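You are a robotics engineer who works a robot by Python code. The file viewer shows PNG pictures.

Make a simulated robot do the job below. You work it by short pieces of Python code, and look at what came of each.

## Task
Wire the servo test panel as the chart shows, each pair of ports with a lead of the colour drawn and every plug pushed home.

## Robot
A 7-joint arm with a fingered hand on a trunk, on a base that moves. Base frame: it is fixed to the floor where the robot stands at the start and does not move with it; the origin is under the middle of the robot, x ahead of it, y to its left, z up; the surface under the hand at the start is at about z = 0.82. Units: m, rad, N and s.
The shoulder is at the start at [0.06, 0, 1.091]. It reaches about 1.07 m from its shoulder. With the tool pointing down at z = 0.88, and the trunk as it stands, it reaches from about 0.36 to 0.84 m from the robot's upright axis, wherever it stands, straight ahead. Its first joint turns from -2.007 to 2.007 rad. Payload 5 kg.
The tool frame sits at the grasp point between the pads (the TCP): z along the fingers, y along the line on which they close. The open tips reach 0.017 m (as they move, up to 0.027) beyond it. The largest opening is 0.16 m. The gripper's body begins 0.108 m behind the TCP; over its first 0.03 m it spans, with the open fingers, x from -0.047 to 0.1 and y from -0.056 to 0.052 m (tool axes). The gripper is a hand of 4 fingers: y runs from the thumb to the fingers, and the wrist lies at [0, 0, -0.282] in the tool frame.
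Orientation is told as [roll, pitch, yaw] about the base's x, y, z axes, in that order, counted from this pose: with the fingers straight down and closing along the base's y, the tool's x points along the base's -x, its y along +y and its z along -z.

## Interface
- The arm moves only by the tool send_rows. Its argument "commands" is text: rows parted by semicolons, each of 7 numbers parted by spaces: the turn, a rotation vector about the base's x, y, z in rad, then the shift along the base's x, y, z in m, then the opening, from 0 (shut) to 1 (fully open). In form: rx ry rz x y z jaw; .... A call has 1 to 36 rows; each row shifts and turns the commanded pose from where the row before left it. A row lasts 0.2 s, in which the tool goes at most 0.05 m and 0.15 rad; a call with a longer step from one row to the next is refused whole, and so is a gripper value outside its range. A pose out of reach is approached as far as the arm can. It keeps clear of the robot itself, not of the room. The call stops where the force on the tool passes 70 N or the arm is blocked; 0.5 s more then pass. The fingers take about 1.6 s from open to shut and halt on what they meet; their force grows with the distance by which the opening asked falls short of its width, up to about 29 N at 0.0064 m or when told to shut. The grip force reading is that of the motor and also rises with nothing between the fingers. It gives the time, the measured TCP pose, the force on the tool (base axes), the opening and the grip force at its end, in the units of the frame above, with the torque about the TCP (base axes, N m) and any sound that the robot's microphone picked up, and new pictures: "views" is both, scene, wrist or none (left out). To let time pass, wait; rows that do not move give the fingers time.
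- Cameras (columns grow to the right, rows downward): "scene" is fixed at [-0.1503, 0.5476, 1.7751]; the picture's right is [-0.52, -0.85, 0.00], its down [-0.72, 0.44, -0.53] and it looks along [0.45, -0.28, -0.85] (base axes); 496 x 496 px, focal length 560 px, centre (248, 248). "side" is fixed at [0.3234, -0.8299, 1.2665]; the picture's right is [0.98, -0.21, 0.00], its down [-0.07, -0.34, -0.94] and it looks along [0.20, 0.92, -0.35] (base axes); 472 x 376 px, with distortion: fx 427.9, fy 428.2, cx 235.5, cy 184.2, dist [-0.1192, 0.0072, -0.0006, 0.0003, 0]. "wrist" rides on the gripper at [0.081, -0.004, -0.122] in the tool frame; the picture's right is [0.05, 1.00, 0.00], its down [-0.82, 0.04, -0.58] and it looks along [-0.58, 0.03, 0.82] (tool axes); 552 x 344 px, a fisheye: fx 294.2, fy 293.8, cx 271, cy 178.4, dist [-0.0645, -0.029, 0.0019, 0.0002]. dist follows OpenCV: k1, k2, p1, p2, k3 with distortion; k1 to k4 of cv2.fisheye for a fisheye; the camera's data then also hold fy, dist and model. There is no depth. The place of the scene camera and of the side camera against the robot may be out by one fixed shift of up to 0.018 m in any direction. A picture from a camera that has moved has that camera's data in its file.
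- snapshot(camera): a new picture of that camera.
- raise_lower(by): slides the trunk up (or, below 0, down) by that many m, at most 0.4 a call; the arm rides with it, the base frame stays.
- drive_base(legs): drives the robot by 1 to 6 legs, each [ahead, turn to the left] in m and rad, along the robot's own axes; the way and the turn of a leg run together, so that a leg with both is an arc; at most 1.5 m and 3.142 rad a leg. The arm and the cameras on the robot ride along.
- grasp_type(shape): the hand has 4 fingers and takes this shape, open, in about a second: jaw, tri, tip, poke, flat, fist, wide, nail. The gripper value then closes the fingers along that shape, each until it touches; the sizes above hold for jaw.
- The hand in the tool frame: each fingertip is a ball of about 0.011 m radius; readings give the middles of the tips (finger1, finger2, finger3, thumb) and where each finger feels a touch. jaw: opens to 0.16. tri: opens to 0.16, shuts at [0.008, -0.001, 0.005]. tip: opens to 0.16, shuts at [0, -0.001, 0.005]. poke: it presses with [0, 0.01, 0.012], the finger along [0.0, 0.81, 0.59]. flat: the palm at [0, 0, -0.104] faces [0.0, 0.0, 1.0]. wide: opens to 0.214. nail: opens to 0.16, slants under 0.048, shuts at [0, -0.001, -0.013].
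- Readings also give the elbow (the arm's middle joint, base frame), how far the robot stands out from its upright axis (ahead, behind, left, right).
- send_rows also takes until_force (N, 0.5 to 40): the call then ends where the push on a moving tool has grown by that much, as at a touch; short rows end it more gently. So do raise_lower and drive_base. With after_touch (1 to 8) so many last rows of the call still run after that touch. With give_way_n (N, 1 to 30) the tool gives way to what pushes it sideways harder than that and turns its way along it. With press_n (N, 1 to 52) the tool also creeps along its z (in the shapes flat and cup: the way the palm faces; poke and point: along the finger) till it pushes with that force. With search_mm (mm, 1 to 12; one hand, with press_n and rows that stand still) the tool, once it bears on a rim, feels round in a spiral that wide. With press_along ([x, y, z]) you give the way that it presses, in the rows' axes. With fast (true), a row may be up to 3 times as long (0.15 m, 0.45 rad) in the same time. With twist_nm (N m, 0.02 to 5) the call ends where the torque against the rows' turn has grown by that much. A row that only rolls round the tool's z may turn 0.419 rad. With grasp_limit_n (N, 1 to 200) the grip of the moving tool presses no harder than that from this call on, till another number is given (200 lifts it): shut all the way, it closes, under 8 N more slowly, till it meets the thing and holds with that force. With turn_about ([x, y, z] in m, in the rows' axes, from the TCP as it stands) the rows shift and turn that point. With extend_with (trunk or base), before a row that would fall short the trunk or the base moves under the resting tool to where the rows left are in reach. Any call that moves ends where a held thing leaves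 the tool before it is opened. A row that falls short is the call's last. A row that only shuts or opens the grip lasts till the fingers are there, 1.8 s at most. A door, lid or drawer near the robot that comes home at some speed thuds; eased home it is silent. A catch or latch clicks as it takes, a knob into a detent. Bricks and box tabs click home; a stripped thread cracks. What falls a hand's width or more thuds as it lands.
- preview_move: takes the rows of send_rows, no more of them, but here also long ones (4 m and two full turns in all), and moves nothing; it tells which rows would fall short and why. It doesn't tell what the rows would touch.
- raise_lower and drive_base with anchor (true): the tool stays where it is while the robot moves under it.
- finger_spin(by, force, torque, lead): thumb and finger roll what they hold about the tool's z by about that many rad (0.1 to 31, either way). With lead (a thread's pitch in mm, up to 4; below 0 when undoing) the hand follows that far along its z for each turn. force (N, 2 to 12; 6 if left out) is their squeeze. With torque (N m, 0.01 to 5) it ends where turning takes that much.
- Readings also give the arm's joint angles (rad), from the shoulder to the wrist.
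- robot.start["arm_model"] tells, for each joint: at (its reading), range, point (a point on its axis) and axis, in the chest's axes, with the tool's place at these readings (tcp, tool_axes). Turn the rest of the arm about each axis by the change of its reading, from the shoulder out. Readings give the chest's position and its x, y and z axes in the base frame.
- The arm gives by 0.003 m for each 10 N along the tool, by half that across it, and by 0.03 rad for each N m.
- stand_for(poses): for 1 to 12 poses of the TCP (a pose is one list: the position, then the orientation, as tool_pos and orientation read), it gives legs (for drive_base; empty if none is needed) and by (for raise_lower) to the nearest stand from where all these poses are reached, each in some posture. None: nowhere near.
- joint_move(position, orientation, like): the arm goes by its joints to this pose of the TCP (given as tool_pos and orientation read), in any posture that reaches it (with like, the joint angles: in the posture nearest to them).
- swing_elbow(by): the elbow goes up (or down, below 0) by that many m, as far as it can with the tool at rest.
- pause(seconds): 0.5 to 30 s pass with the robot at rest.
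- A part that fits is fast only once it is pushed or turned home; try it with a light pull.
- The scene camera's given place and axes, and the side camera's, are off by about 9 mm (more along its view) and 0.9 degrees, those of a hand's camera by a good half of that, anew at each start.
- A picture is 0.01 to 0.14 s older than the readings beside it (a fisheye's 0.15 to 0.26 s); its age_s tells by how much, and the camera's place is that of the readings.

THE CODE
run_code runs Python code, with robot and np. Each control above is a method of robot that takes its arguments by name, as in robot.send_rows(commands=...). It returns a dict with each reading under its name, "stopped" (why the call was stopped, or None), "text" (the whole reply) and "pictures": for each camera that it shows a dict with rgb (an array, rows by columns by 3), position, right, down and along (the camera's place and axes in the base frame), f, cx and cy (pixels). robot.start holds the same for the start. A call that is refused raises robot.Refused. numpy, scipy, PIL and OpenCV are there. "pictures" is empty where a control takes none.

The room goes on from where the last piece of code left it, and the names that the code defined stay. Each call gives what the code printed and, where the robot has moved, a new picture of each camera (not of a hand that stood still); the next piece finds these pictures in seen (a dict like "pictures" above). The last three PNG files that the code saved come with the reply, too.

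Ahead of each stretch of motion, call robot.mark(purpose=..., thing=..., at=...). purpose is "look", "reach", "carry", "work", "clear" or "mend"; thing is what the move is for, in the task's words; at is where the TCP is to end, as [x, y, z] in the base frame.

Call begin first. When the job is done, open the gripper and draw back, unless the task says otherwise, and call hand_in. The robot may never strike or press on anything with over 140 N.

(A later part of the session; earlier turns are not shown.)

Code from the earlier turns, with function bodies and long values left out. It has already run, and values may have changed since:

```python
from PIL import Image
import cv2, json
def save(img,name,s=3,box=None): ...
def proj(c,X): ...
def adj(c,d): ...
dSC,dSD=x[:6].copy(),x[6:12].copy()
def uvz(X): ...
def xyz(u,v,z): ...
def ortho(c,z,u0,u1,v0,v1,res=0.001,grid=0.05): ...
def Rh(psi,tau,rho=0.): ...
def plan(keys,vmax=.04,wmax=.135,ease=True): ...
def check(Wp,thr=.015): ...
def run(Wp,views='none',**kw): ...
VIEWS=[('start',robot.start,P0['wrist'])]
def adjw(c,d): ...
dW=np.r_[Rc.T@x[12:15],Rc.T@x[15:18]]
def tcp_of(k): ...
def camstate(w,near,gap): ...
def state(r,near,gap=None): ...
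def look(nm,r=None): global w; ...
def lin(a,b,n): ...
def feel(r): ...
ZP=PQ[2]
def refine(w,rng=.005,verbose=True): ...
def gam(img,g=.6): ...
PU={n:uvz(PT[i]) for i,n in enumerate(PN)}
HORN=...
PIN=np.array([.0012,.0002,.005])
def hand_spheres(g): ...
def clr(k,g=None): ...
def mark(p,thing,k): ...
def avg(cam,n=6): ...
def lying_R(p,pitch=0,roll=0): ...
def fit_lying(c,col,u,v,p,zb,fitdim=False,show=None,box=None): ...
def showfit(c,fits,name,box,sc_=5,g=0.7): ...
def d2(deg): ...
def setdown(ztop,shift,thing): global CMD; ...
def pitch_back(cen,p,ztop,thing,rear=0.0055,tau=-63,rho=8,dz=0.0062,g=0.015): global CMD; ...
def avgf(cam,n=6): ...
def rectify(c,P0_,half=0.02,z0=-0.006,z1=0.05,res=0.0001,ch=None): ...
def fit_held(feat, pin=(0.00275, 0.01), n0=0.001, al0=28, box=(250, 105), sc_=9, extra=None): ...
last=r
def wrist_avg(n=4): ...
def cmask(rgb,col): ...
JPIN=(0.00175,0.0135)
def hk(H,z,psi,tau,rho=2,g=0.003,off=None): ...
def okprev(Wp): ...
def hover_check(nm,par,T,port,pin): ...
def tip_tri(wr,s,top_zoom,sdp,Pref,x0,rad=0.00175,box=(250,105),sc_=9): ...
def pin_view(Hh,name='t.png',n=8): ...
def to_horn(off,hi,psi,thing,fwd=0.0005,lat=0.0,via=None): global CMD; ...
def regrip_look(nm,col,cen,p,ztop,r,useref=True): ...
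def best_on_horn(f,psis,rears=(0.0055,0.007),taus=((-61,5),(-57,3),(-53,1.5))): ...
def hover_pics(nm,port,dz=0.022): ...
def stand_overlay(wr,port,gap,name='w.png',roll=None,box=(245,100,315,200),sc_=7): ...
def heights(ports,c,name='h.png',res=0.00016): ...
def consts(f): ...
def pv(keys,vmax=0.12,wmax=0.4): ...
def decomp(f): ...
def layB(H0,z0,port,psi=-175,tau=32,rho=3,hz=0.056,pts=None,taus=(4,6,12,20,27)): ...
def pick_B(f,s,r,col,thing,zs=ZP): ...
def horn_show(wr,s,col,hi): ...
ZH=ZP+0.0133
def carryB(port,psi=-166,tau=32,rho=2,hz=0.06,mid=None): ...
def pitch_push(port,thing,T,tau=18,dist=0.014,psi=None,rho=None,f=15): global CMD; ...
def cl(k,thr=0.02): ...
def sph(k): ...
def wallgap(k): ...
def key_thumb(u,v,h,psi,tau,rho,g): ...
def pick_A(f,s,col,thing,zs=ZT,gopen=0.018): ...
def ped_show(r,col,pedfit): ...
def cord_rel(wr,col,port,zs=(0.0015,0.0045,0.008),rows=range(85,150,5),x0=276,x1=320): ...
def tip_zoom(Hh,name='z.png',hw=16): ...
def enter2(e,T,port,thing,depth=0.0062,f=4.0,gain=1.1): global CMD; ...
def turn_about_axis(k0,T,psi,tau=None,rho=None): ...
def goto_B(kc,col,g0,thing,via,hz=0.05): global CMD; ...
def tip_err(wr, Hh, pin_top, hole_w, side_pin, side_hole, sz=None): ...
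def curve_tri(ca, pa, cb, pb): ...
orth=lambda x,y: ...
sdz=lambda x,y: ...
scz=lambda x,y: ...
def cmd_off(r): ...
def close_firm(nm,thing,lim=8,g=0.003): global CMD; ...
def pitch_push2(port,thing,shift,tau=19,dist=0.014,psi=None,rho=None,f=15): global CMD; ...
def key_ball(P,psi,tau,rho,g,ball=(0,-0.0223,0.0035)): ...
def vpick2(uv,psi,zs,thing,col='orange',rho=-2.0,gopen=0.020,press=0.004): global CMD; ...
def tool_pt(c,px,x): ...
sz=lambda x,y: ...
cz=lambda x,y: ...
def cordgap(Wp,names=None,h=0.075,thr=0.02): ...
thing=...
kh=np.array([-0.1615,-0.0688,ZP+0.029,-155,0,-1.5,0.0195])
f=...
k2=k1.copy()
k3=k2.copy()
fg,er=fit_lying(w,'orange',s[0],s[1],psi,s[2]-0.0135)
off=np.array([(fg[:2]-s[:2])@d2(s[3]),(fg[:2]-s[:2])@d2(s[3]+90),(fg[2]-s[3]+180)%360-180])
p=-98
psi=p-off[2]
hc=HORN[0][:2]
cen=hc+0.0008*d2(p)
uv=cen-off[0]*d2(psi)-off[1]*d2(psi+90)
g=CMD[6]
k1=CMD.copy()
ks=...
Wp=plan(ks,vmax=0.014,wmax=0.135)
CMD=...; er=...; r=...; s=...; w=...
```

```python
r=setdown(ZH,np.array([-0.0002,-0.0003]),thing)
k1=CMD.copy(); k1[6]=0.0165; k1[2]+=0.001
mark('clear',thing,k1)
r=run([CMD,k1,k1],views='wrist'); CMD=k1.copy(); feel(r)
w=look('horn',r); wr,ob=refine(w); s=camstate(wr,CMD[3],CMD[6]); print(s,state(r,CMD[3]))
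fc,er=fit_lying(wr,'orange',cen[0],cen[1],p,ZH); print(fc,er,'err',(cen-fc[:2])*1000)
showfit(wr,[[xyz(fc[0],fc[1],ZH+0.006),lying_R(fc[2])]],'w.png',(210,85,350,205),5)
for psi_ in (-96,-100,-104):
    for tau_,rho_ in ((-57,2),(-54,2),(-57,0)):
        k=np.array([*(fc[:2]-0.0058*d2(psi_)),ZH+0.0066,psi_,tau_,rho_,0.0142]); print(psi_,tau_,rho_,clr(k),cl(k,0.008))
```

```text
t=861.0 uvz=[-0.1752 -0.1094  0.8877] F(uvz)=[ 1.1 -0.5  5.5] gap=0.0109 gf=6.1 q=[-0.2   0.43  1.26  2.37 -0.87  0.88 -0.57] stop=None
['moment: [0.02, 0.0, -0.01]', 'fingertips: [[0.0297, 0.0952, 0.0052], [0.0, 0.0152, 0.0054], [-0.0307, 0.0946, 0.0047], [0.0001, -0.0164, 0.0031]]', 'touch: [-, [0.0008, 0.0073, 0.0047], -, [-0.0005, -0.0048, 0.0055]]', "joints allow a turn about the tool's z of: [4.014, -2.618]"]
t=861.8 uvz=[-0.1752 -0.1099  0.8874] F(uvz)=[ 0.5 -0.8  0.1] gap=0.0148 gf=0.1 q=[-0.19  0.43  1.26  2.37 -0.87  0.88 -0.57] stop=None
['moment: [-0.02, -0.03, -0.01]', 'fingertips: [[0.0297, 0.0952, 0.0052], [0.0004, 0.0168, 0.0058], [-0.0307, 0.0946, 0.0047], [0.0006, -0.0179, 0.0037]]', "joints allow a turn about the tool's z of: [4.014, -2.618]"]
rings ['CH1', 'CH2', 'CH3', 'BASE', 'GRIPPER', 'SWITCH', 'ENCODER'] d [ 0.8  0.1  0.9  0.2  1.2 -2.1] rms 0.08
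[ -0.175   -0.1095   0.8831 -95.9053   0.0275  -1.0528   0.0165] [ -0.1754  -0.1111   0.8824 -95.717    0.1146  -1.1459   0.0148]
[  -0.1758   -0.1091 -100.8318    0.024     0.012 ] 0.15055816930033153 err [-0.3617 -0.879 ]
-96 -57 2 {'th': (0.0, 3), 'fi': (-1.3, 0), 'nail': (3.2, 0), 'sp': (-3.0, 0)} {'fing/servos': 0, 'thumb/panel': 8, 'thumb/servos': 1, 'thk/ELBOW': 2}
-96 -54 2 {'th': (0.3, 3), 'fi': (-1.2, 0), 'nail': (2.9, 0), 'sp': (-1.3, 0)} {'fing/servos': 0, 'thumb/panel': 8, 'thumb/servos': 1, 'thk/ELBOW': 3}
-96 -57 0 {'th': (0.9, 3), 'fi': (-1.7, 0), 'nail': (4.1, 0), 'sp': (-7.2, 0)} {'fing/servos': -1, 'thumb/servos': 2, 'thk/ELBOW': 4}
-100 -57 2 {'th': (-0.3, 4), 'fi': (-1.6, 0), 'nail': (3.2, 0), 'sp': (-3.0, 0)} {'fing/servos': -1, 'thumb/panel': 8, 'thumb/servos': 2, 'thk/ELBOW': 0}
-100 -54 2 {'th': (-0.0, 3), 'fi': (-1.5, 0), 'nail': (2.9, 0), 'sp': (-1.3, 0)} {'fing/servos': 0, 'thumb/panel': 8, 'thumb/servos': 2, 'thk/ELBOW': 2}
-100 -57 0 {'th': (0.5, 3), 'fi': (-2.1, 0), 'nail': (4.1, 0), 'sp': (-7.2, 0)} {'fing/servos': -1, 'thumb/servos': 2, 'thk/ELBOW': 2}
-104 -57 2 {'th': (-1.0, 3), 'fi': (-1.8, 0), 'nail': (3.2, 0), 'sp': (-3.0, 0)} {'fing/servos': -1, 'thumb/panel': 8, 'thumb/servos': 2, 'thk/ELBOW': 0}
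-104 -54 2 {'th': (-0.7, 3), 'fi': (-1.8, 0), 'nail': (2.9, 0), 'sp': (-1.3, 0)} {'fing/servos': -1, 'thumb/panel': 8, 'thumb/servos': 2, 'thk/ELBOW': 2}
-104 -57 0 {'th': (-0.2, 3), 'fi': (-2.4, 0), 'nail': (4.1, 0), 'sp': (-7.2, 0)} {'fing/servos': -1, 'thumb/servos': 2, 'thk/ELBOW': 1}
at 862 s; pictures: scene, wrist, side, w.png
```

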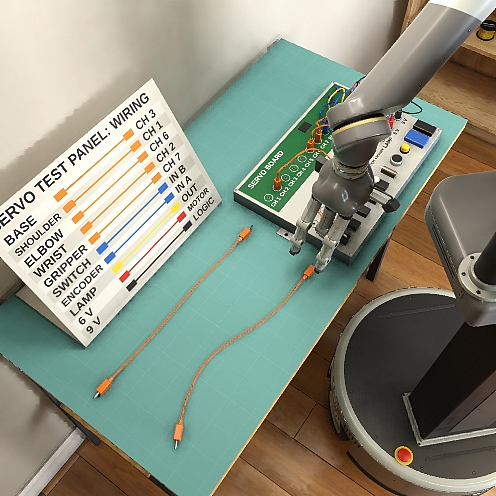

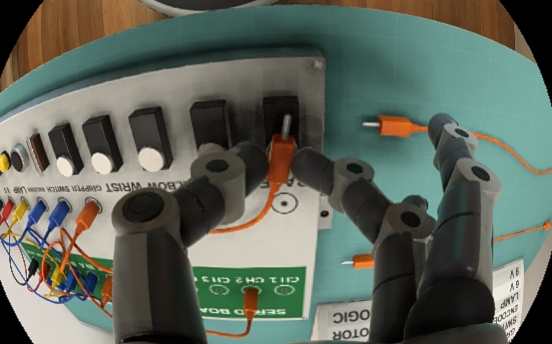

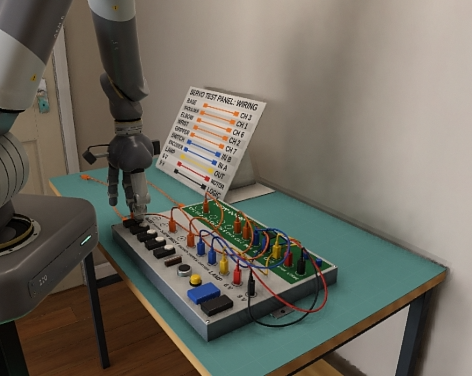

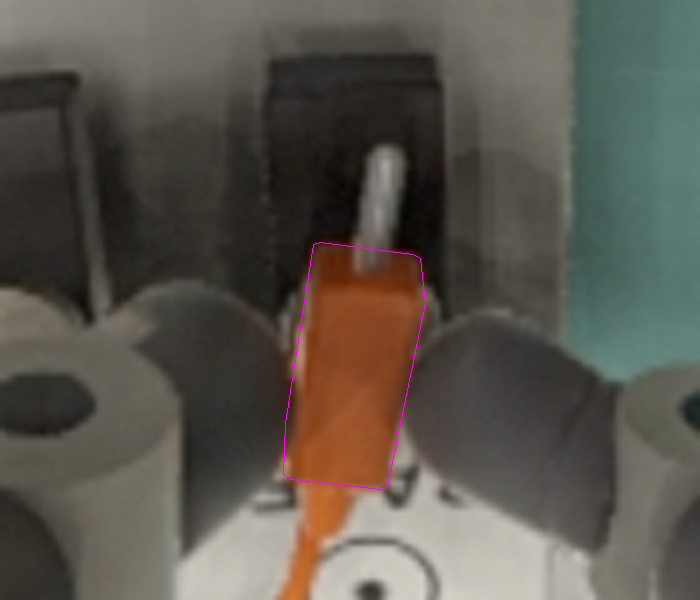

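```python
k=np.array([*(fc[:2]-0.0058*d2(-99)),ZH+0.0066,-99,-56,2,0.0146]); check([k,k],0.025); cordgap([k],h=0.06,thr=0.03)
print(okprev(plan([CMD,k],vmax=0.02,wmax=0.13)))
r=pitch_back(fc[:2]+np.array([-0.0002,0.0]),-99,ZH,thing,rear=0.0062,tau=-56,rho=2,dz=0.0068,g=0.0148)
f,s,rear,left,ab=regrip_look('rg',"orange",fc[:2],-100,ZH,r)
```

```text
rows 1 tight: {'fing/panel': (9, 0), 'fing/servos': (0, 0), 'thumb/panel': (8, 0), 'thumb/servos': (2, 0), 'f2d/panel': (18, 0), 'f2d/servos': (20, 0), 'thd/panel': (18, 0), 'thd/servos': (10, 0), 'thk/ELBOW': (1, 0), 'palm/CH2': (20, 0), 'box/CH2': (13, 0)}
cords: {'thk/ELBOW': (-1, 0), 'palm/CH2': (-3, 0), 'box/CH2': (11, 0)}
every row is in reach
True
t=864.8 uvz=[-0.1729 -0.0987  0.8778] F(uvz)=[-0.6 -0.5  1.6] gap=0.0153 gf=0.1 q=[-0.35  1.1   0.96  1.73 -0.81  1.83 -1.34] stop=None
['moment: [0.02, 0.02, 0.0]', 'fingertips: [[0.0297, 0.0952, 0.0052], [0.0, 0.0165, 0.0052], [-0.0307, 0.0946, 0.0047], [-0.0001, -0.0178, 0.0044]]', 'touch: [-, [-0.0061, 0.0108, 0.0094], -, [-0.002, -0.005, 0.0043]]', "joints allow a turn about the tool's z of: [6.283, -1.92]"]
rings ['BASE', 'SHOULDER', 'WRIST', 'GRIPPER'] d [ 0.8 -0.4  0.  -0.9 -0.7 -1.4] rms 0.13
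plug [  -0.1768   -0.1061 -104.9725] rms 0.35 from rear 7.3 left -1.5 above axis 0.8 relyaw -6.0
at 865 s; pictures: scene, wrist, side, w.png
```

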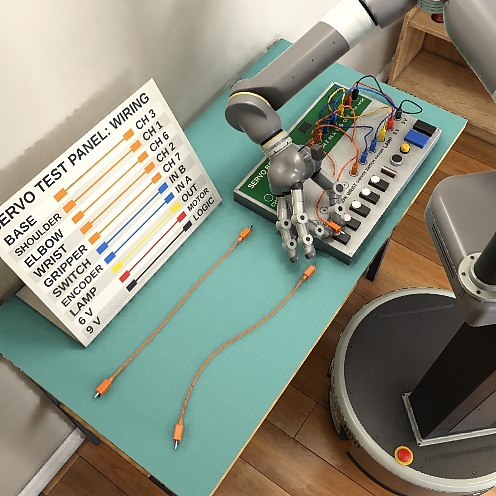

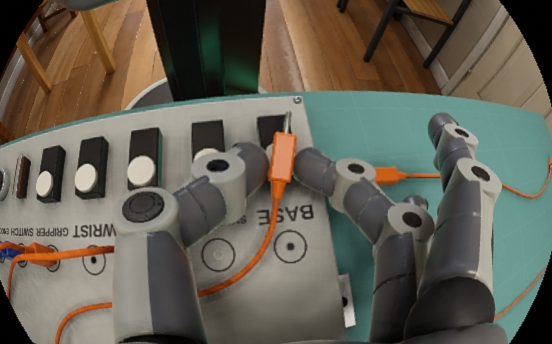

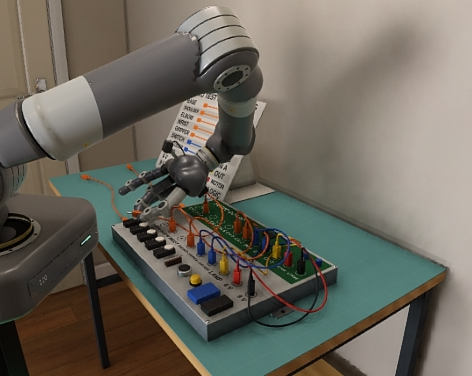

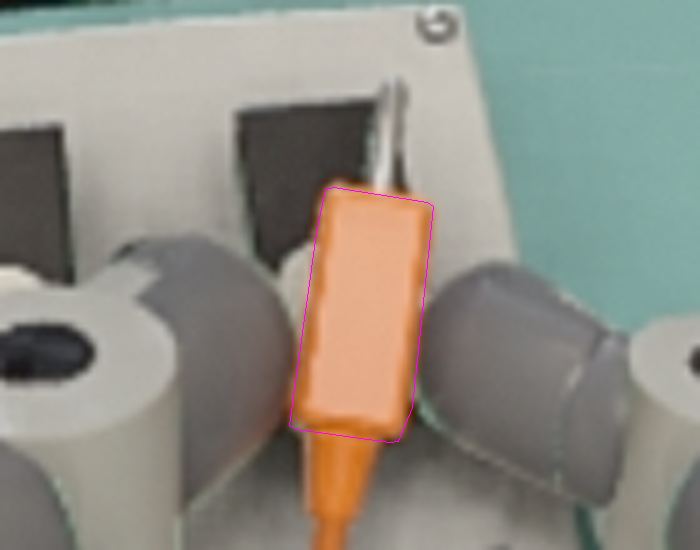

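```python
k=CMD.copy(); k[:2]-=0.0013*d2(-101); k[2]+=0.0004; k[3]=-100
mark('reach',thing,k)
k2=k.copy(); k2[6]=0.003
r=run([CMD,k,k,k2,k2,k2],grasp_limit_n=8,views='wrist'); CMD=k2.copy(); feel(r)
f,s,rear,left,ab=regrip_look('rg2',"orange",f[:2],-103,ZH,r)
```

```text
t=866.3 uvz=[-0.175  -0.0972  0.8781] F(uvz)=[ 0.2 -0.4  1.1] gap=0.0124 gf=3.4 q=[-0.35  1.1   0.96  1.73 -0.8   1.83 -1.33] stop=None
['moment: [0.0, 0.01, -0.02]', 'fingertips: [[0.0301, 0.112, -0.0037], [-0.0002, 0.0153, 0.0047], [-0.0303, 0.1123, -0.0051], [0.0001, -0.0166, 0.0031]]', 'touch: [-, [-0.0028, 0.0091, 0.007], -, [-0.0018, -0.0049, 0.0039]]', "joints allow a turn about the tool's z of: [6.283, -1.92]"]
rings ['BASE', 'SHOULDER', 'WRIST', 'GRIPPER'] d [ 2.2  0.  -0.2 -0.8 -1.1 -1.5] rms 0.07
plug [  -0.1775   -0.1044 -103.0731] rms 0.30 from rear 7.2 left -1.8 above axis 1.1 relyaw -3.1
at 866 s; pictures: scene, wrist, side, w.png
```

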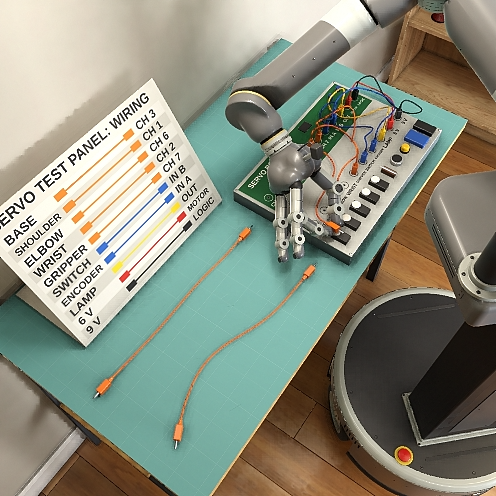

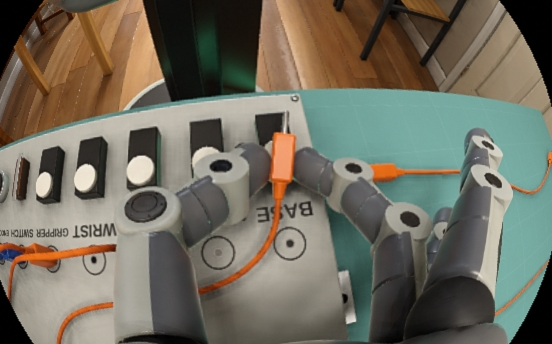

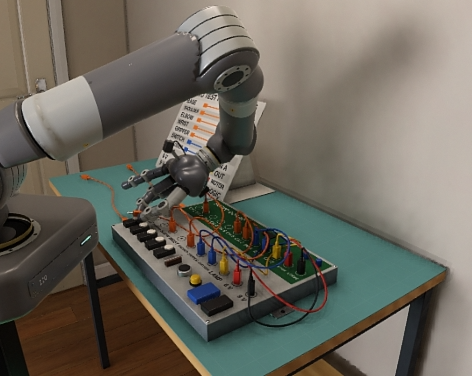

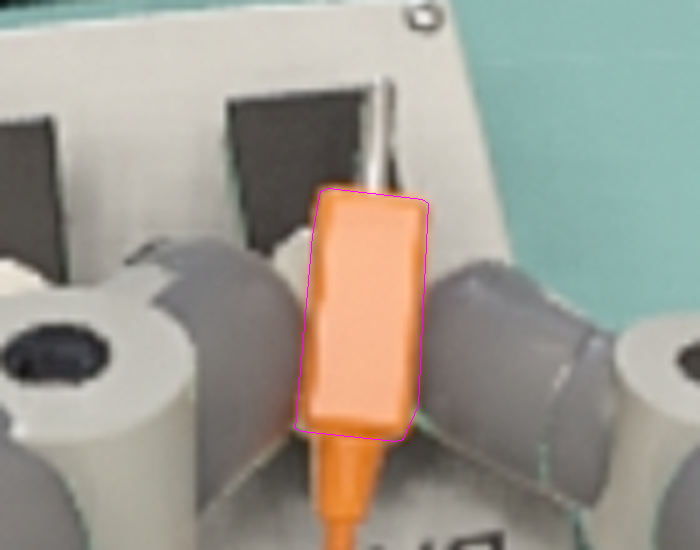

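```python
k1=CMD.copy(); k1[2]+=0.0012; k2=k1.copy(); k2[2]+=0.0015; k3=k2.copy(); k3[2]+=0.003
mark('carry',thing,k3)
r=run([CMD,k1,k1,k2,k2,k3,k3],grasp_limit_n=9,views='wrist'); CMD=k3.copy(); feel(r)
w=look('rg3',r); save(gam(w['rgb'],0.8),'w2.png',5,(210,95,350,205))
sdp=adj(avgf('side',4),dSD); scp=adj(avg('scene',3),dSC)
Image.fromarray(cv2.resize(gam(np.array(sdp['rgb']).astype(np.uint8),0.8)[170:300,120:300],None,fx=6,fy=6,interpolation=cv2.INTER_CUBIC)).save('s2.png')
```

```text
t=867.7 uvz=[-0.1722 -0.0968  0.8852] F(uvz)=[ 0.4  0.5 -0.2] gap=0.0112 gf=3.8 q=[-0.34  1.09  0.97  1.73 -0.8   1.83 -1.33] stop=None
['moment: [0.01, 0.03, 0.01]', 'fingertips: [[0.03, 0.1057, -0.0013], [0.0003, 0.0156, 0.0059], [-0.0302, 0.1051, -0.0012], [0.0002, -0.0157, 0.0038]]', 'touch: [-, [0.0013, 0.0067, 0.0063], -, [-0.0013, -0.0058, 0.0041]]', "joints allow a turn about the tool's z of: [6.283, -1.92]"]
at 868 s; pictures: scene, wrist, side, w2.png, s2.png
```

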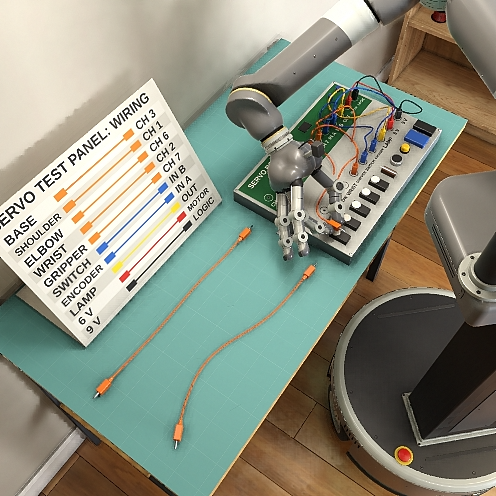

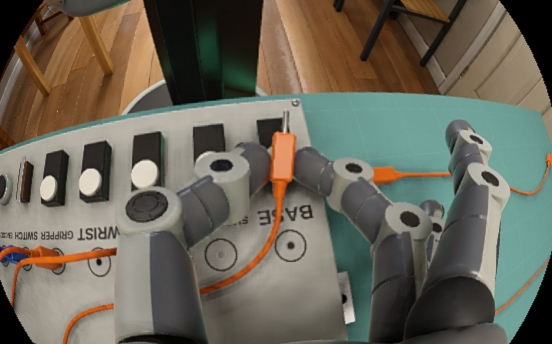

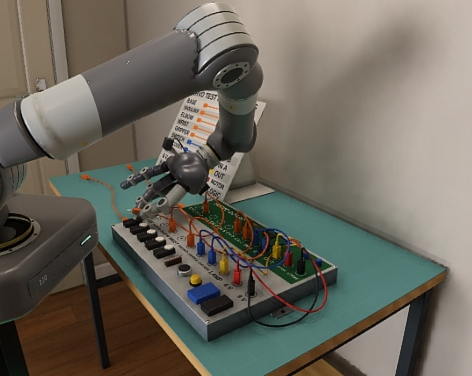

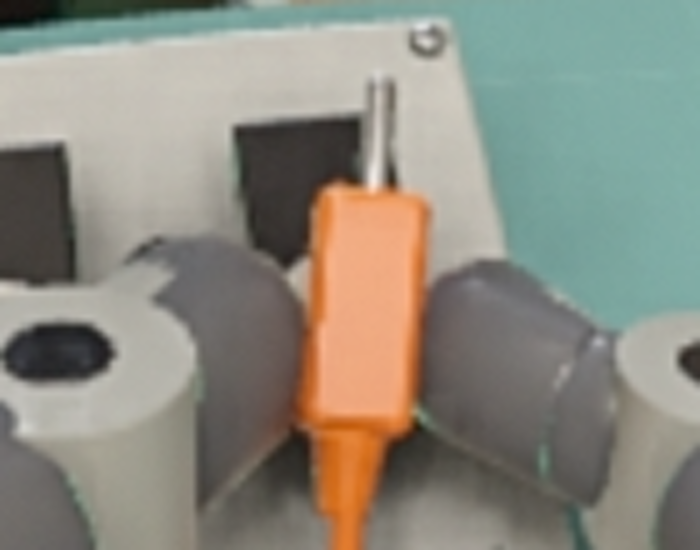

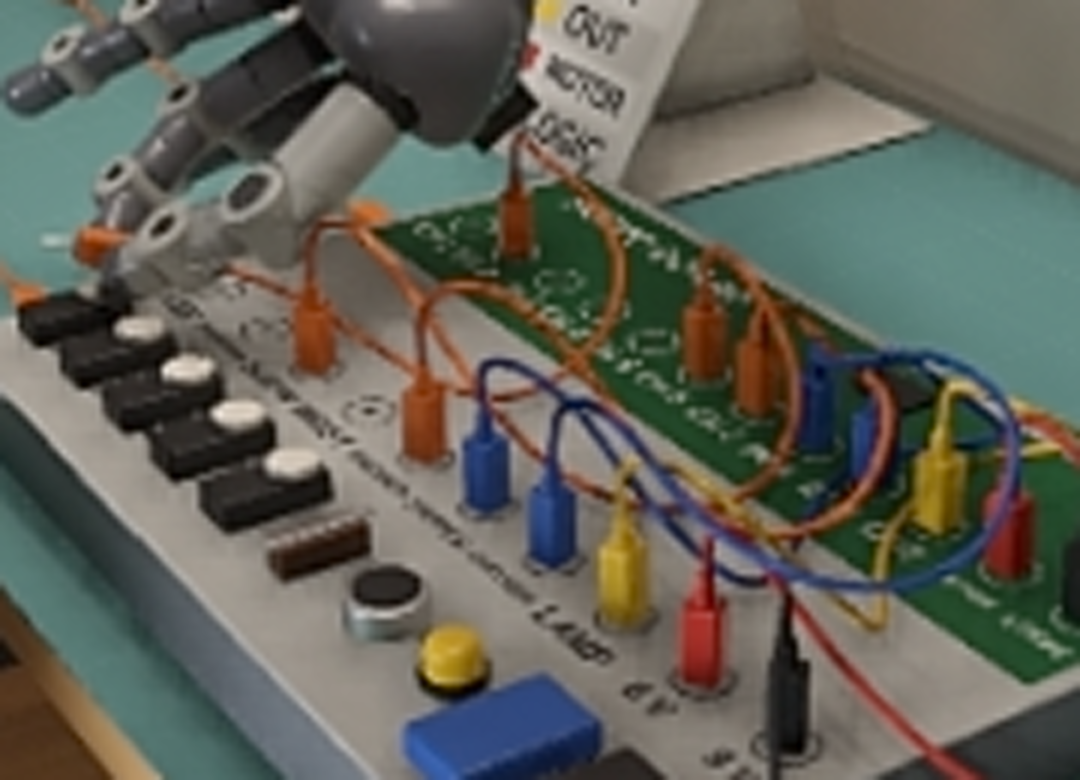

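```python
print([v[0] for v in VIEWS[-14:]])
wB=adjw([v for v in VIEWS if v[0]=='B'][-1][2],dW); wB,_=refine(wB)
wH=adjw([v for v in VIEWS if v[0]=='horn'][-1][2],dW); wH,_=refine(wH)
wN,_=refine(look('rg4'))
ims=[]
for c in (wB,wN,scp):
    ims.append(ortho(c,ZP+0.03,-0.13,0.05,-0.11,0.07,0.0004,0.02))
Image.fromarray(gam(np.hstack(ims),0.8)).save('t.png')
```

```text
['ch2_e', 'home_CH2', 'B', 'g', 'g', 'horn', 'drop', 'B', 'g', 'horn', 'horn', 'rg', 'rg2', 'rg3']
rings ['CH1', 'CH3', 'CH4', 'CH5', 'CH6', 'CH7', 'BASE', 'SHOULDER', 'WRIST', 'GRIPPER'] d [ 0.7 -2.   0.8 -0.5  0.2  3.3] rms 0.12
rings ['CH1', 'CH2', 'CH3', 'BASE', 'GRIPPER', 'SWITCH', 'ENCODER'] d [ 0.8  0.1  0.9  0.2  1.2 -2.1] rms 0.08
rings ['BASE', 'SHOULDER', 'WRIST', 'GRIPPER'] d [ 1.4 -1.3 -1.3 -0.8 -0.8 -2.3] rms 0.08
at 868 s; pictures: t.png
```

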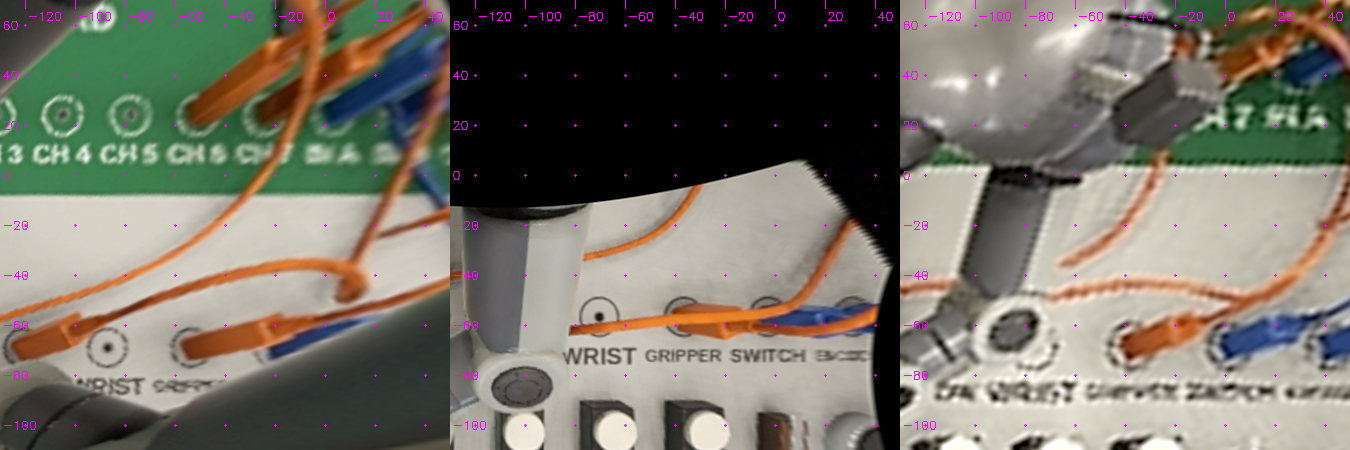

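```python
def o2px(c,pts,x0,u0=-0.13,v1=0.07,res=0.0004,z=ZP+0.03):
    return np.array([proj(c,xyz(u0+(x-x0)*res,v1-y*res,z))[0] for x,y in pts])
pS=o2px(scp,[(1050,298),(1075,293),(1100,289),(1150,285),(1200,290),(1240,298)],900)
pN=o2px(wN,[(570,331),(650,324),(720,319),(770,312),(795,303),(815,280),(850,225)],450)
pBv=o2px(wB,[(100,325),(150,300),(200,280),(250,268),(300,265),(345,270),(360,285)],0)
pD=np.array([(312,285),(312,240),(330,224),(360,232),(395,270),(425,320),(455,380),(490,425),(540,465),(600,492)])/6-0.5+[120,170]
print('scene-side'); curve_tri(scp,pS,sdp,pD)
print('wN-side'); curve_tri(wN,pN,sdp,pD)
print('wB-side'); curve_tri(wB,pBv,sdp,pD)
```

```text
scene-side
[337.4 178.4] [([-90.0, -57.0, 55.0], np.float64(0.0))]
[339.  174.9] [([-84.0, -56.0, 60.0], np.float64(0.0))]
[340.8 171.6] [([-76.0, -55.0, 62.0], np.float64(0.0))]
[344.9 165.3] [([-56.0, -54.0, 62.0], np.float64(0.0)), ([-29.0, -43.0, 28.0], np.float64(0.0)), ([-15.0, -38.0, 12.0], np.float64(0.0))]
[350.4 159.9] [([-36.0, -56.0, 60.0], np.float64(0.3)), ([6.0, -40.0, 11.0], np.float64(0.1))]
[355.4 155.9] [([-25.0, -61.0, 65.0], np.float64(0.7)), ([19.0, -45.0, 15.0], np.float64(0.0))]
wN-side
[115.3 250.4] [([-92.0, -59.0, 52.0], np.float64(0.1))]
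[ 71.  256.1] [([-73.0, -55.0, 62.0], np.float64(0.0))]
[ 41.5 258.2] [([-49.0, -54.0, 60.0], np.float64(0.1))]
[ 25.2 261. ] [([-15.0, -54.0, 43.0], np.float64(0.0))]
[ 18.5 265.2] [([15.0, -52.0, 24.0], np.float64(0.0))]
[ 14.7 277.2] [([36.0, -42.0, 13.0], np.float64(0.0))]
[ 11.5 303.7] []
wB-side
[238.6 246. ] []
[240.2 265.5] [([-94.0, -59.0, 49.0], np.float64(0.0))]
[239.4 281.2] [([-88.0, -56.0, 57.0], np.float64(0.0)), ([-38.0, -38.0, 22.0], np.float64(0.1)), ([3.0, -23.0, -8.0], np.float64(0.1))]
[235.3 293.6] [([-77.0, -54.0, 61.0], np.float64(0.0)), ([-48.0, -44.0, 42.0], np.float64(0.1)), ([29.0, -16.0, -8.0], np.float64(0.1))]
[228.1 303.2] [([-66.0, -54.0, 63.0], np.float64(0.0)), ([-51.0, -49.0, 54.0], np.float64(0.0))]
[219.4 309.8] [([-59.0, -58.0, 67.0], np.float64(0.0)), ([-49.0, -55.0, 61.0], np.float64(0.0))]
[211.6 310.3] [([-60.0, -63.0, 69.0], np.float64(0.0)), ([-25.0, -54.0, 51.0], np.float64(0.1)), ([52.0, -34.0, 10.0], np.float64(0.1))]
at 868 s; pictures: none, as the robot has not moved
```

```python
print('scene-wN'); curve_tri(scp,pS,wN,pN)
print('scene-wB'); curve_tri(scp,pS,wB,pBv)
Image.fromarray(cv2.resize(gam(wB['rgb'],0.8)[200:344,160:360],None,fx=5,fy=5,interpolation=cv2.INTER_CUBIC)).save('w2.png')
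print(uvz(wB['position']),uvz(wN['position']))
```

```text
scene-wN
[337.4 178.4] [([-93.0, -58.0, 59.0], np.float64(0.2))]
[339.  174.9] [([-85.0, -57.0, 61.0], np.float64(0.2))]
[340.8 171.6] [([-76.0, -56.0, 63.0], np.float64(0.2))]
[344.9 165.3] [([-58.0, -54.0, 63.0], np.float64(0.1))]
[350.4 159.9] [([-30.0, -53.0, 53.0], np.float64(0.1))]
[355.4 155.9] [([1.0, -51.0, 36.0], np.float64(0.0))]
scene-wB
[337.4 178.4] [([-85.0, -55.0, 50.0], np.float64(0.0)), ([-104.0, -62.0, 73.0], np.float64(0.0))]
[339.  174.9] [([-39.0, -39.0, 3.0], np.float64(0.0)), ([-95.0, -61.0, 73.0], np.float64(0.0))]
[340.8 171.6] [([8.0, -23.0, -42.0], np.float64(0.1)), ([-81.0, -58.0, 68.0], np.float64(0.0))]
[344.9 165.3] [([137.0, 18.0, -170.0], np.float64(0.0)), ([-55.0, -54.0, 60.0], np.float64(0.0))]
[350.4 159.9] [([-28.0, -53.0, 52.0], np.float64(0.1))]
[355.4 155.9] []
[-0.235  -0.1094  1.0194] [-0.1483 -0.0417  1.0269]
at 868 s; pictures: w2.png
```

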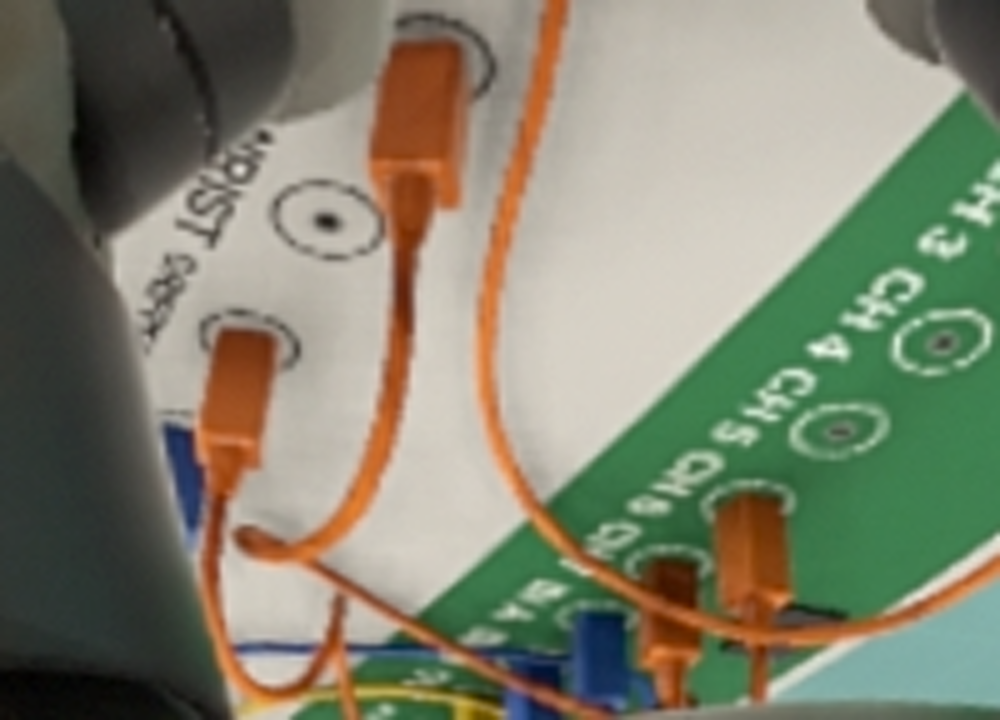

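```python
k1=CMD.copy(); k1[6]=0.0; k1[2]+=0.002; k2=k1.copy(); k2[2]+=0.008
mark('carry',thing,k2)
r=run([CMD,k1]+list(lin(k1,k2,3))[1:]+[k2],grasp_limit_n=12,views='wrist'); CMD=k2.copy(); feel(r)
w=look('rg5',r); save(gam(w['rgb'],0.8),'w2.png',5,(210,95,350,205))
```

```text
t=868.8 uvz=[-0.1735 -0.0984  0.8947] F(uvz)=[ 0.1 -0.8 -1.1] gap=0.0096 gf=5.7 q=[-0.33  1.08  0.99  1.74 -0.81  1.85 -1.33] stop=None
['moment: [0.02, 0.01, 0.04]', 'fingertips: [[0.0304, 0.0976, 0.0026], [0.0003, 0.0156, 0.0059], [-0.0306, 0.0986, 0.0031], [-0.0003, -0.0148, 0.0046]]', 'touch: [-, [0.0006, 0.0063, 0.0061], -, [-0.0008, -0.0051, 0.0047]]', "joints allow a turn about the tool's z of: [6.283, -1.92]"]
at 869 s; pictures: scene, wrist, side, w2.png
```

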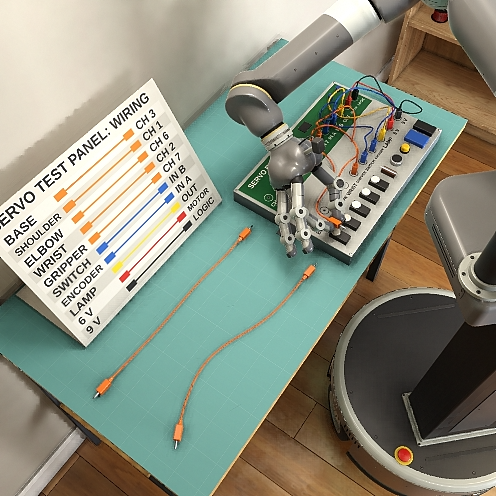

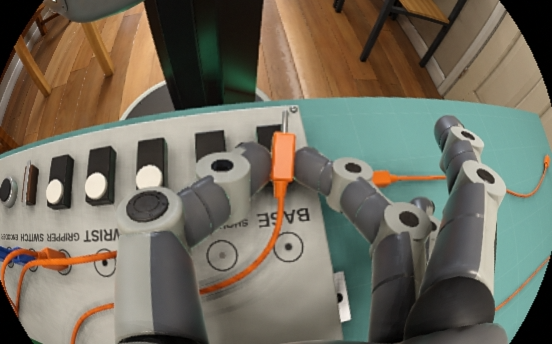

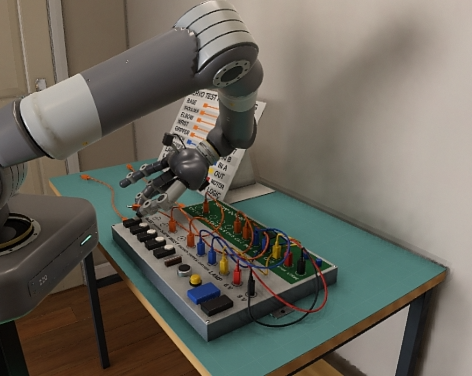

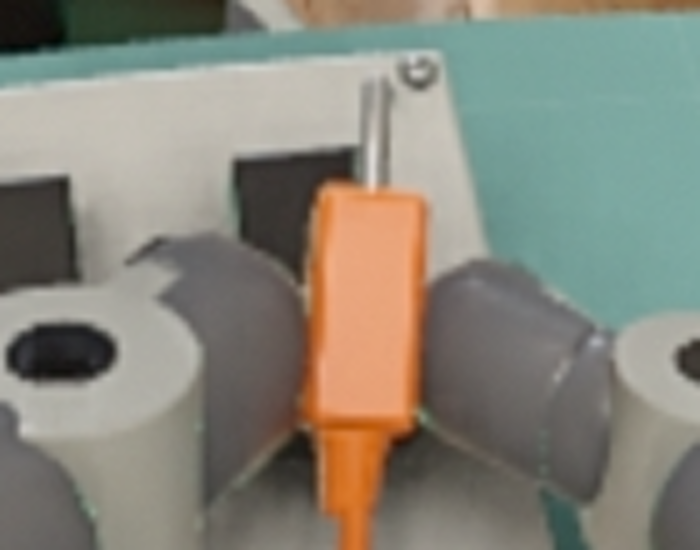

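```python
ECORD=np.array([(-95,-60,34),(-93,-58,55),(-76,-56,63),(-57,-54,62),(-30,-53,53),(1,-51,36),(20,-45,18)])/1000+[0,0,ZP]
tt=np.linspace(0,6,60); ECD=np.c_[[np.interp(tt,range(7),ECORD[:,j]) for j in range(3)]].T
def ecgap(Wp,C,tip=np.array([0.018,0,0.025])):
    out=[]
    for i,k in enumerate(Wp):
        M=Rh(*k[3:6]); p=tcp_of(k); best=(9,'')
        for nm,a,b,c,rad in hand_spheres(k[6])+[('tip',*(tip+PIN),0.002),('body',*(tip*0.4+PIN),0.008)]:
            d=np.linalg.norm(C-uvz(p+M@[a,b,c]),axis=1).min()-rad-0.0016
            if d<best[0]: best=(d,nm)
        out.append((round(best[0]*1000),best[1]))
    return out
g=CMD[6]; pu=PU['WRIST']
k1=CMD.copy(); k1[2]+=0.018; k1[0]-=0.002
ks=[CMD.copy(),k1]+[np.array([a,b,ZP+c,d,e,3,g]) for a,b,c,d,e in [(-0.135,-0.092,0.105,-112,-32),(-0.085,-0.075,0.15,-132,0),(-0.057,-0.08,0.125,-148,22),(-0.051,-0.086,0.088,-156,33)]]
Wp=plan(ks,vmax=0.03,wmax=0.13); check(Wp); cordgap(Wp,h=0.06); print(ecgap(Wp,ECD))
kk=[np.array([pu[0],pu[1],ZP+0.032,-156,45,6,g]),np.array([pu[0],pu[1],ZP+0.0185,-156,20,4,g])]
for k in kk: print(cl(k))
print(okprev(list(Wp)),okprev([CMD]+ks[1:]+kk))
```

```text
rows 17 tight: {}
cords: {'thk/ELBOW': (-1, 0), 'palm/CH2': (11, 0), 'box/CH2': (11, 0)}
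[(4, 'thk'), (14, 'thk'), (36, 'thk'), (47, 'thk'), (53, 'thd'), (55, 'thumb'), (60, 'thumb'), (64, 'thumb'), (70, 'thumb'), (73, 'body'), (71, 'tip'), (65, 'tip'), (56, 'tip'), (48, 'tip'), (39, 'tip'), (30, 'tip'), (27, 'fing'), (21, 'fing')]
{'thumb/GRIPPER': 19, 'f2d/ELBOW': 14, 'sp1/panel': 12}
{'fing/panel': 10, 'thumb/panel': 8, 'thumb/servos': 14, 'thumb/GRIPPER': 18, 'f2d/ELBOW': 16, 'thd/servos': 16, 'sp1/panel': 6}
every row is in reach
every row is in reach
True True
at 869 s; pictures: scene, wrist, side
```

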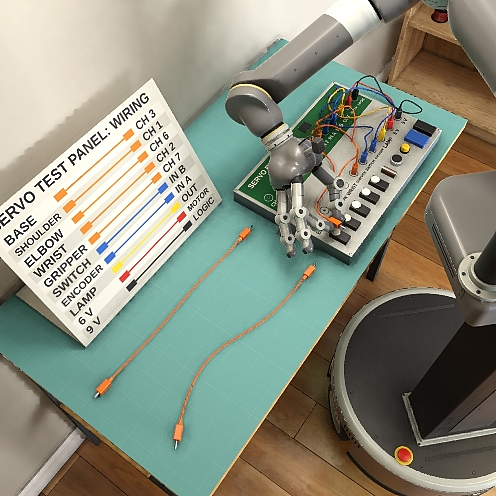

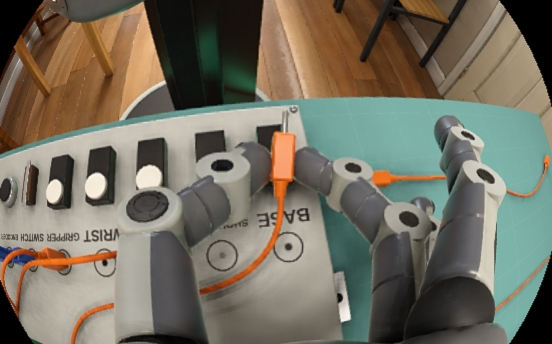

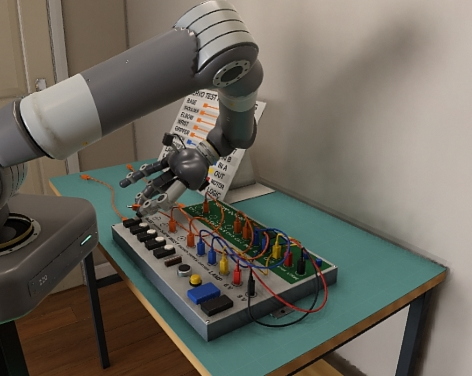

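```python
ks[-1]=np.array([-0.051,-0.085,ZP+0.074,-156,33,3,g])
Wp=plan(ks,vmax=0.03,wmax=0.13); print(ecgap(Wp,ECD)[-3:])
if okprev(Wp):
    mark('carry',thing,ks[-1])
    r=run(list(Wp)+[ks[-1]],views='wrist',grasp_limit_n=9); CMD=ks[-1].copy(); feel(r)
    w=look('hovW'); wr,ob=refine(w); s=camstate(wr,CMD[3],CMD[6]); print(s,state(last,CMD[3]))
    i2=cv2.resize(np.ascontiguousarray(gam(wrist_avg(4)['rgb'].astype(np.uint8),0.65)[105:195,250:310]),None,fx=9,fy=9,interpolation=cv2.INTER_CUBIC)
    sdp=adj(avgf('side',5),dSD); Pref=xyz(s[0],s[1],s[2]-0.031)
    Y,xs,zs,e_=rectify(sdp,Pref,half=0.016,z0=-0.016,z1=0.0488,res=0.00008); Y=Y[:810]
    im=gam(np.clip(Y*(235/np.percentile(Y,97)),0,255).astype(np.uint8),0.8).copy(); im[::6,len(xs)//2]=(255,0,255); im[np.argmin(abs(zs)),::8]=(255,0,255)
    cv_=np.zeros((810,540+im.shape[1],3),np.uint8); cv_[:,:540]=i2; cv_[:im.shape[0],540:]=im
    Image.fromarray(cv_).save('w.png'); print(540+len(xs)//2,np.argmin(abs(zs)))
```

```text
[(26, 'tip'), (15, 'fing'), (10, 'fing')]
every row is in reach
t=873.2 uvz=[-0.0508 -0.0856  0.9353] F(uvz)=[ 0.4  0.6 -0.8] gap=0.0097 gf=3.9 q=[ 0.78 -0.12  2.18  2.48 -0.94  0.93  0.5 ] stop=None
['moment: [-0.01, 0.0, 0.01]', 'fingertips: [[0.0304, 0.0976, 0.0026], [0.0003, 0.0156, 0.0059], [-0.0305, 0.0976, 0.0031], [-0.0002, -0.0165, 0.0041]]', 'touch: [-, [-0.0001, 0.0073, 0.0061], -, [-0.0017, -0.0049, 0.0043]]', "joints allow a turn about the tool's z of: [2.094, -3.491]"]
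rings ['CH1', 'CH2', 'CH3', 'CH4', 'CH5', 'CH6', 'ELBOW', 'WRIST', 'GRIPPER', 'SWITCH'] d [-0.4 -0.1  1.9  0.1 -1.1  0.7] rms 0.10
[  -0.0502   -0.0847    0.9317 -155.7857   32.893     2.7944    0.    ] [  -0.0494   -0.0845    0.9305 -155.8898   32.7553    2.651     0.0097]
740 610
at 873 s; pictures: scene, wrist, side, w.png
```

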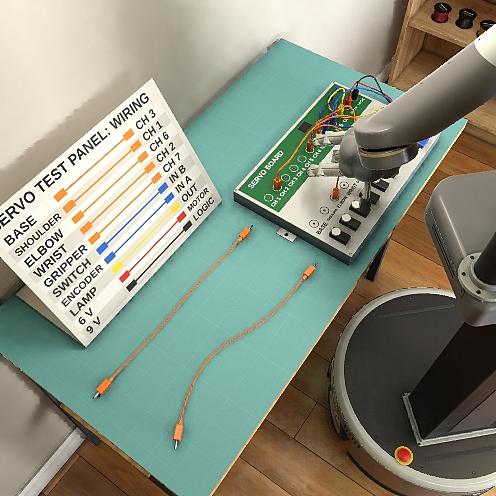

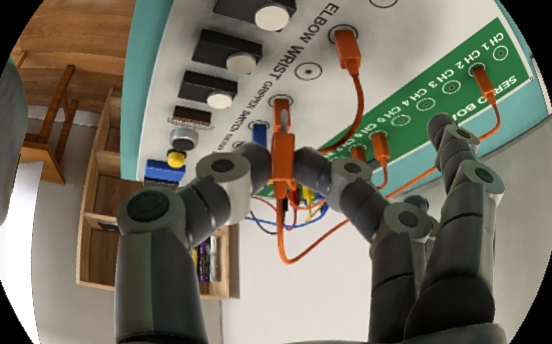

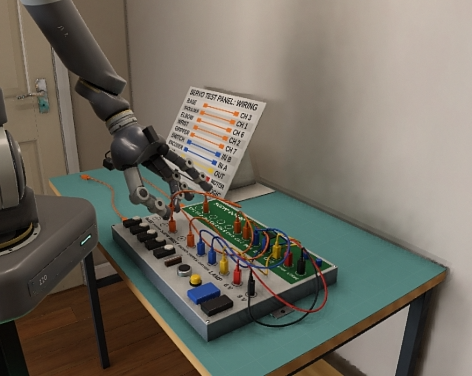

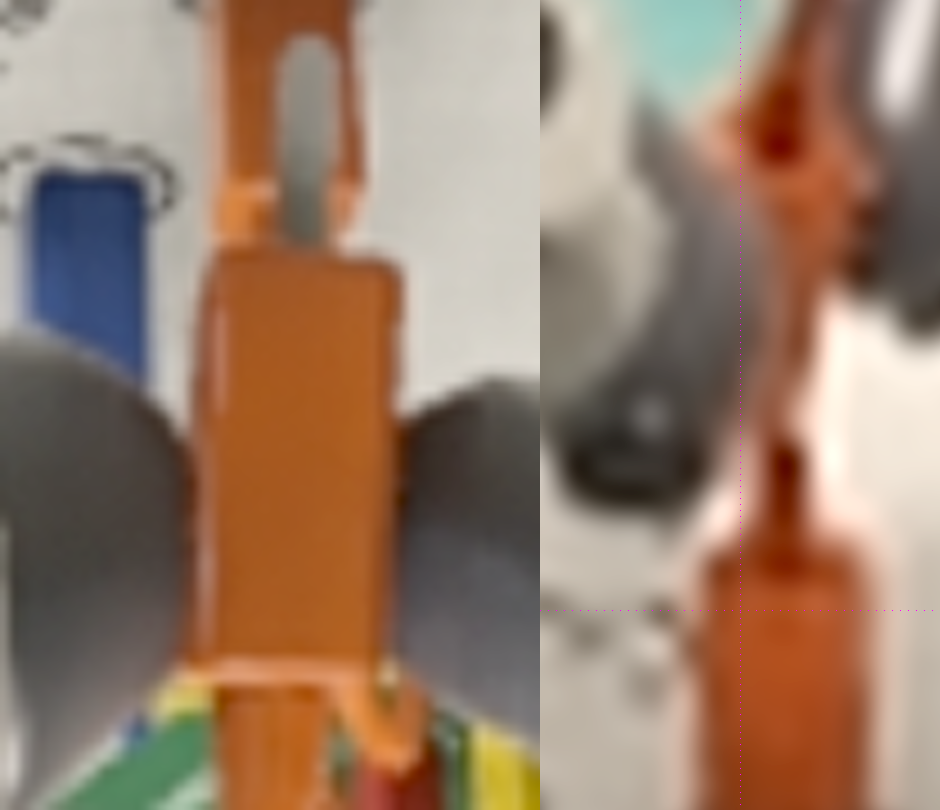

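```python
print(JPIN)
for al0 in (35,48):
    for n0 in (0.0,0.001):
        par,T=fit_held(dict(tip=(308,33),fl=(218,249),fr=(402,260),rl=(200,663),rr=(386,666)),pin=JPIN,n0=n0,al0=al0)
        print(np.linalg.norm(T),np.degrees(np.arctan2(T[0],T[2])))
Image.fromarray(cv2.resize(gam(np.array(sdp['rgb']).astype(np.uint8),0.8)[170:270,120:240],None,fx=8,fy=8,interpolation=cv2.INTER_CUBIC)).save('s2.png')
Image.fromarray(cv2.resize(gam(w['rgb'],0.8),None,fx=2,fy=2,interpolation=cv2.INTER_CUBIC)).save('w2.png')
```

```text
(0.00175, 0.0135)
par [ 4.4  1.7  2.1 59.1  0.1  2.3] sd [0.3 0.2 0.6 1.3 0.4 2.3] tip [0.0263 0.0017 0.0152] res [ 0.7 -0.3 -0.7  0.2  1.  -0.2 -0.5 -1.   0.6  0.4 -0.5  4.   0.3]
0.03045229321090915 59.93208633458067
par [ 4.2  1.7  2.5 59.6  0.   2.2] sd [0.3 0.2 0.6 1.4 0.4 2.3] tip [0.0262 0.0017 0.0155] res [ 0.7 -0.3 -0.7  0.5  0.9  0.  -0.4 -1.2  0.5  0.1 -1.   4.1  0.3]
0.03049160323240424 59.49470070217813
par [ 4.4  1.7  2.3 59.7  0.   2.4] sd [0.3 0.2 0.6 1.4 0.4 2.3] tip [0.0264 0.0017 0.0151] res [ 0.3 -0.3 -0.7  0.4  1.  -0.1 -0.4 -1.   0.5  0.4 -0.3  2.   0.3]
0.03049304170254104 60.211390347633234
par [ 4.2  1.7  2.7 60.2 -0.   2.3] sd [0.3 0.2 0.6 1.4 0.4 2.3] tip [0.0263 0.0017 0.0153] res [ 0.3 -0.2 -0.7  0.7  0.9  0.1 -0.4 -1.2  0.4  0.1 -0.9  2.   0.3]
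0.030528797740686068 59.786894729757044
at 873 s; pictures: s2.png, w2.png
```

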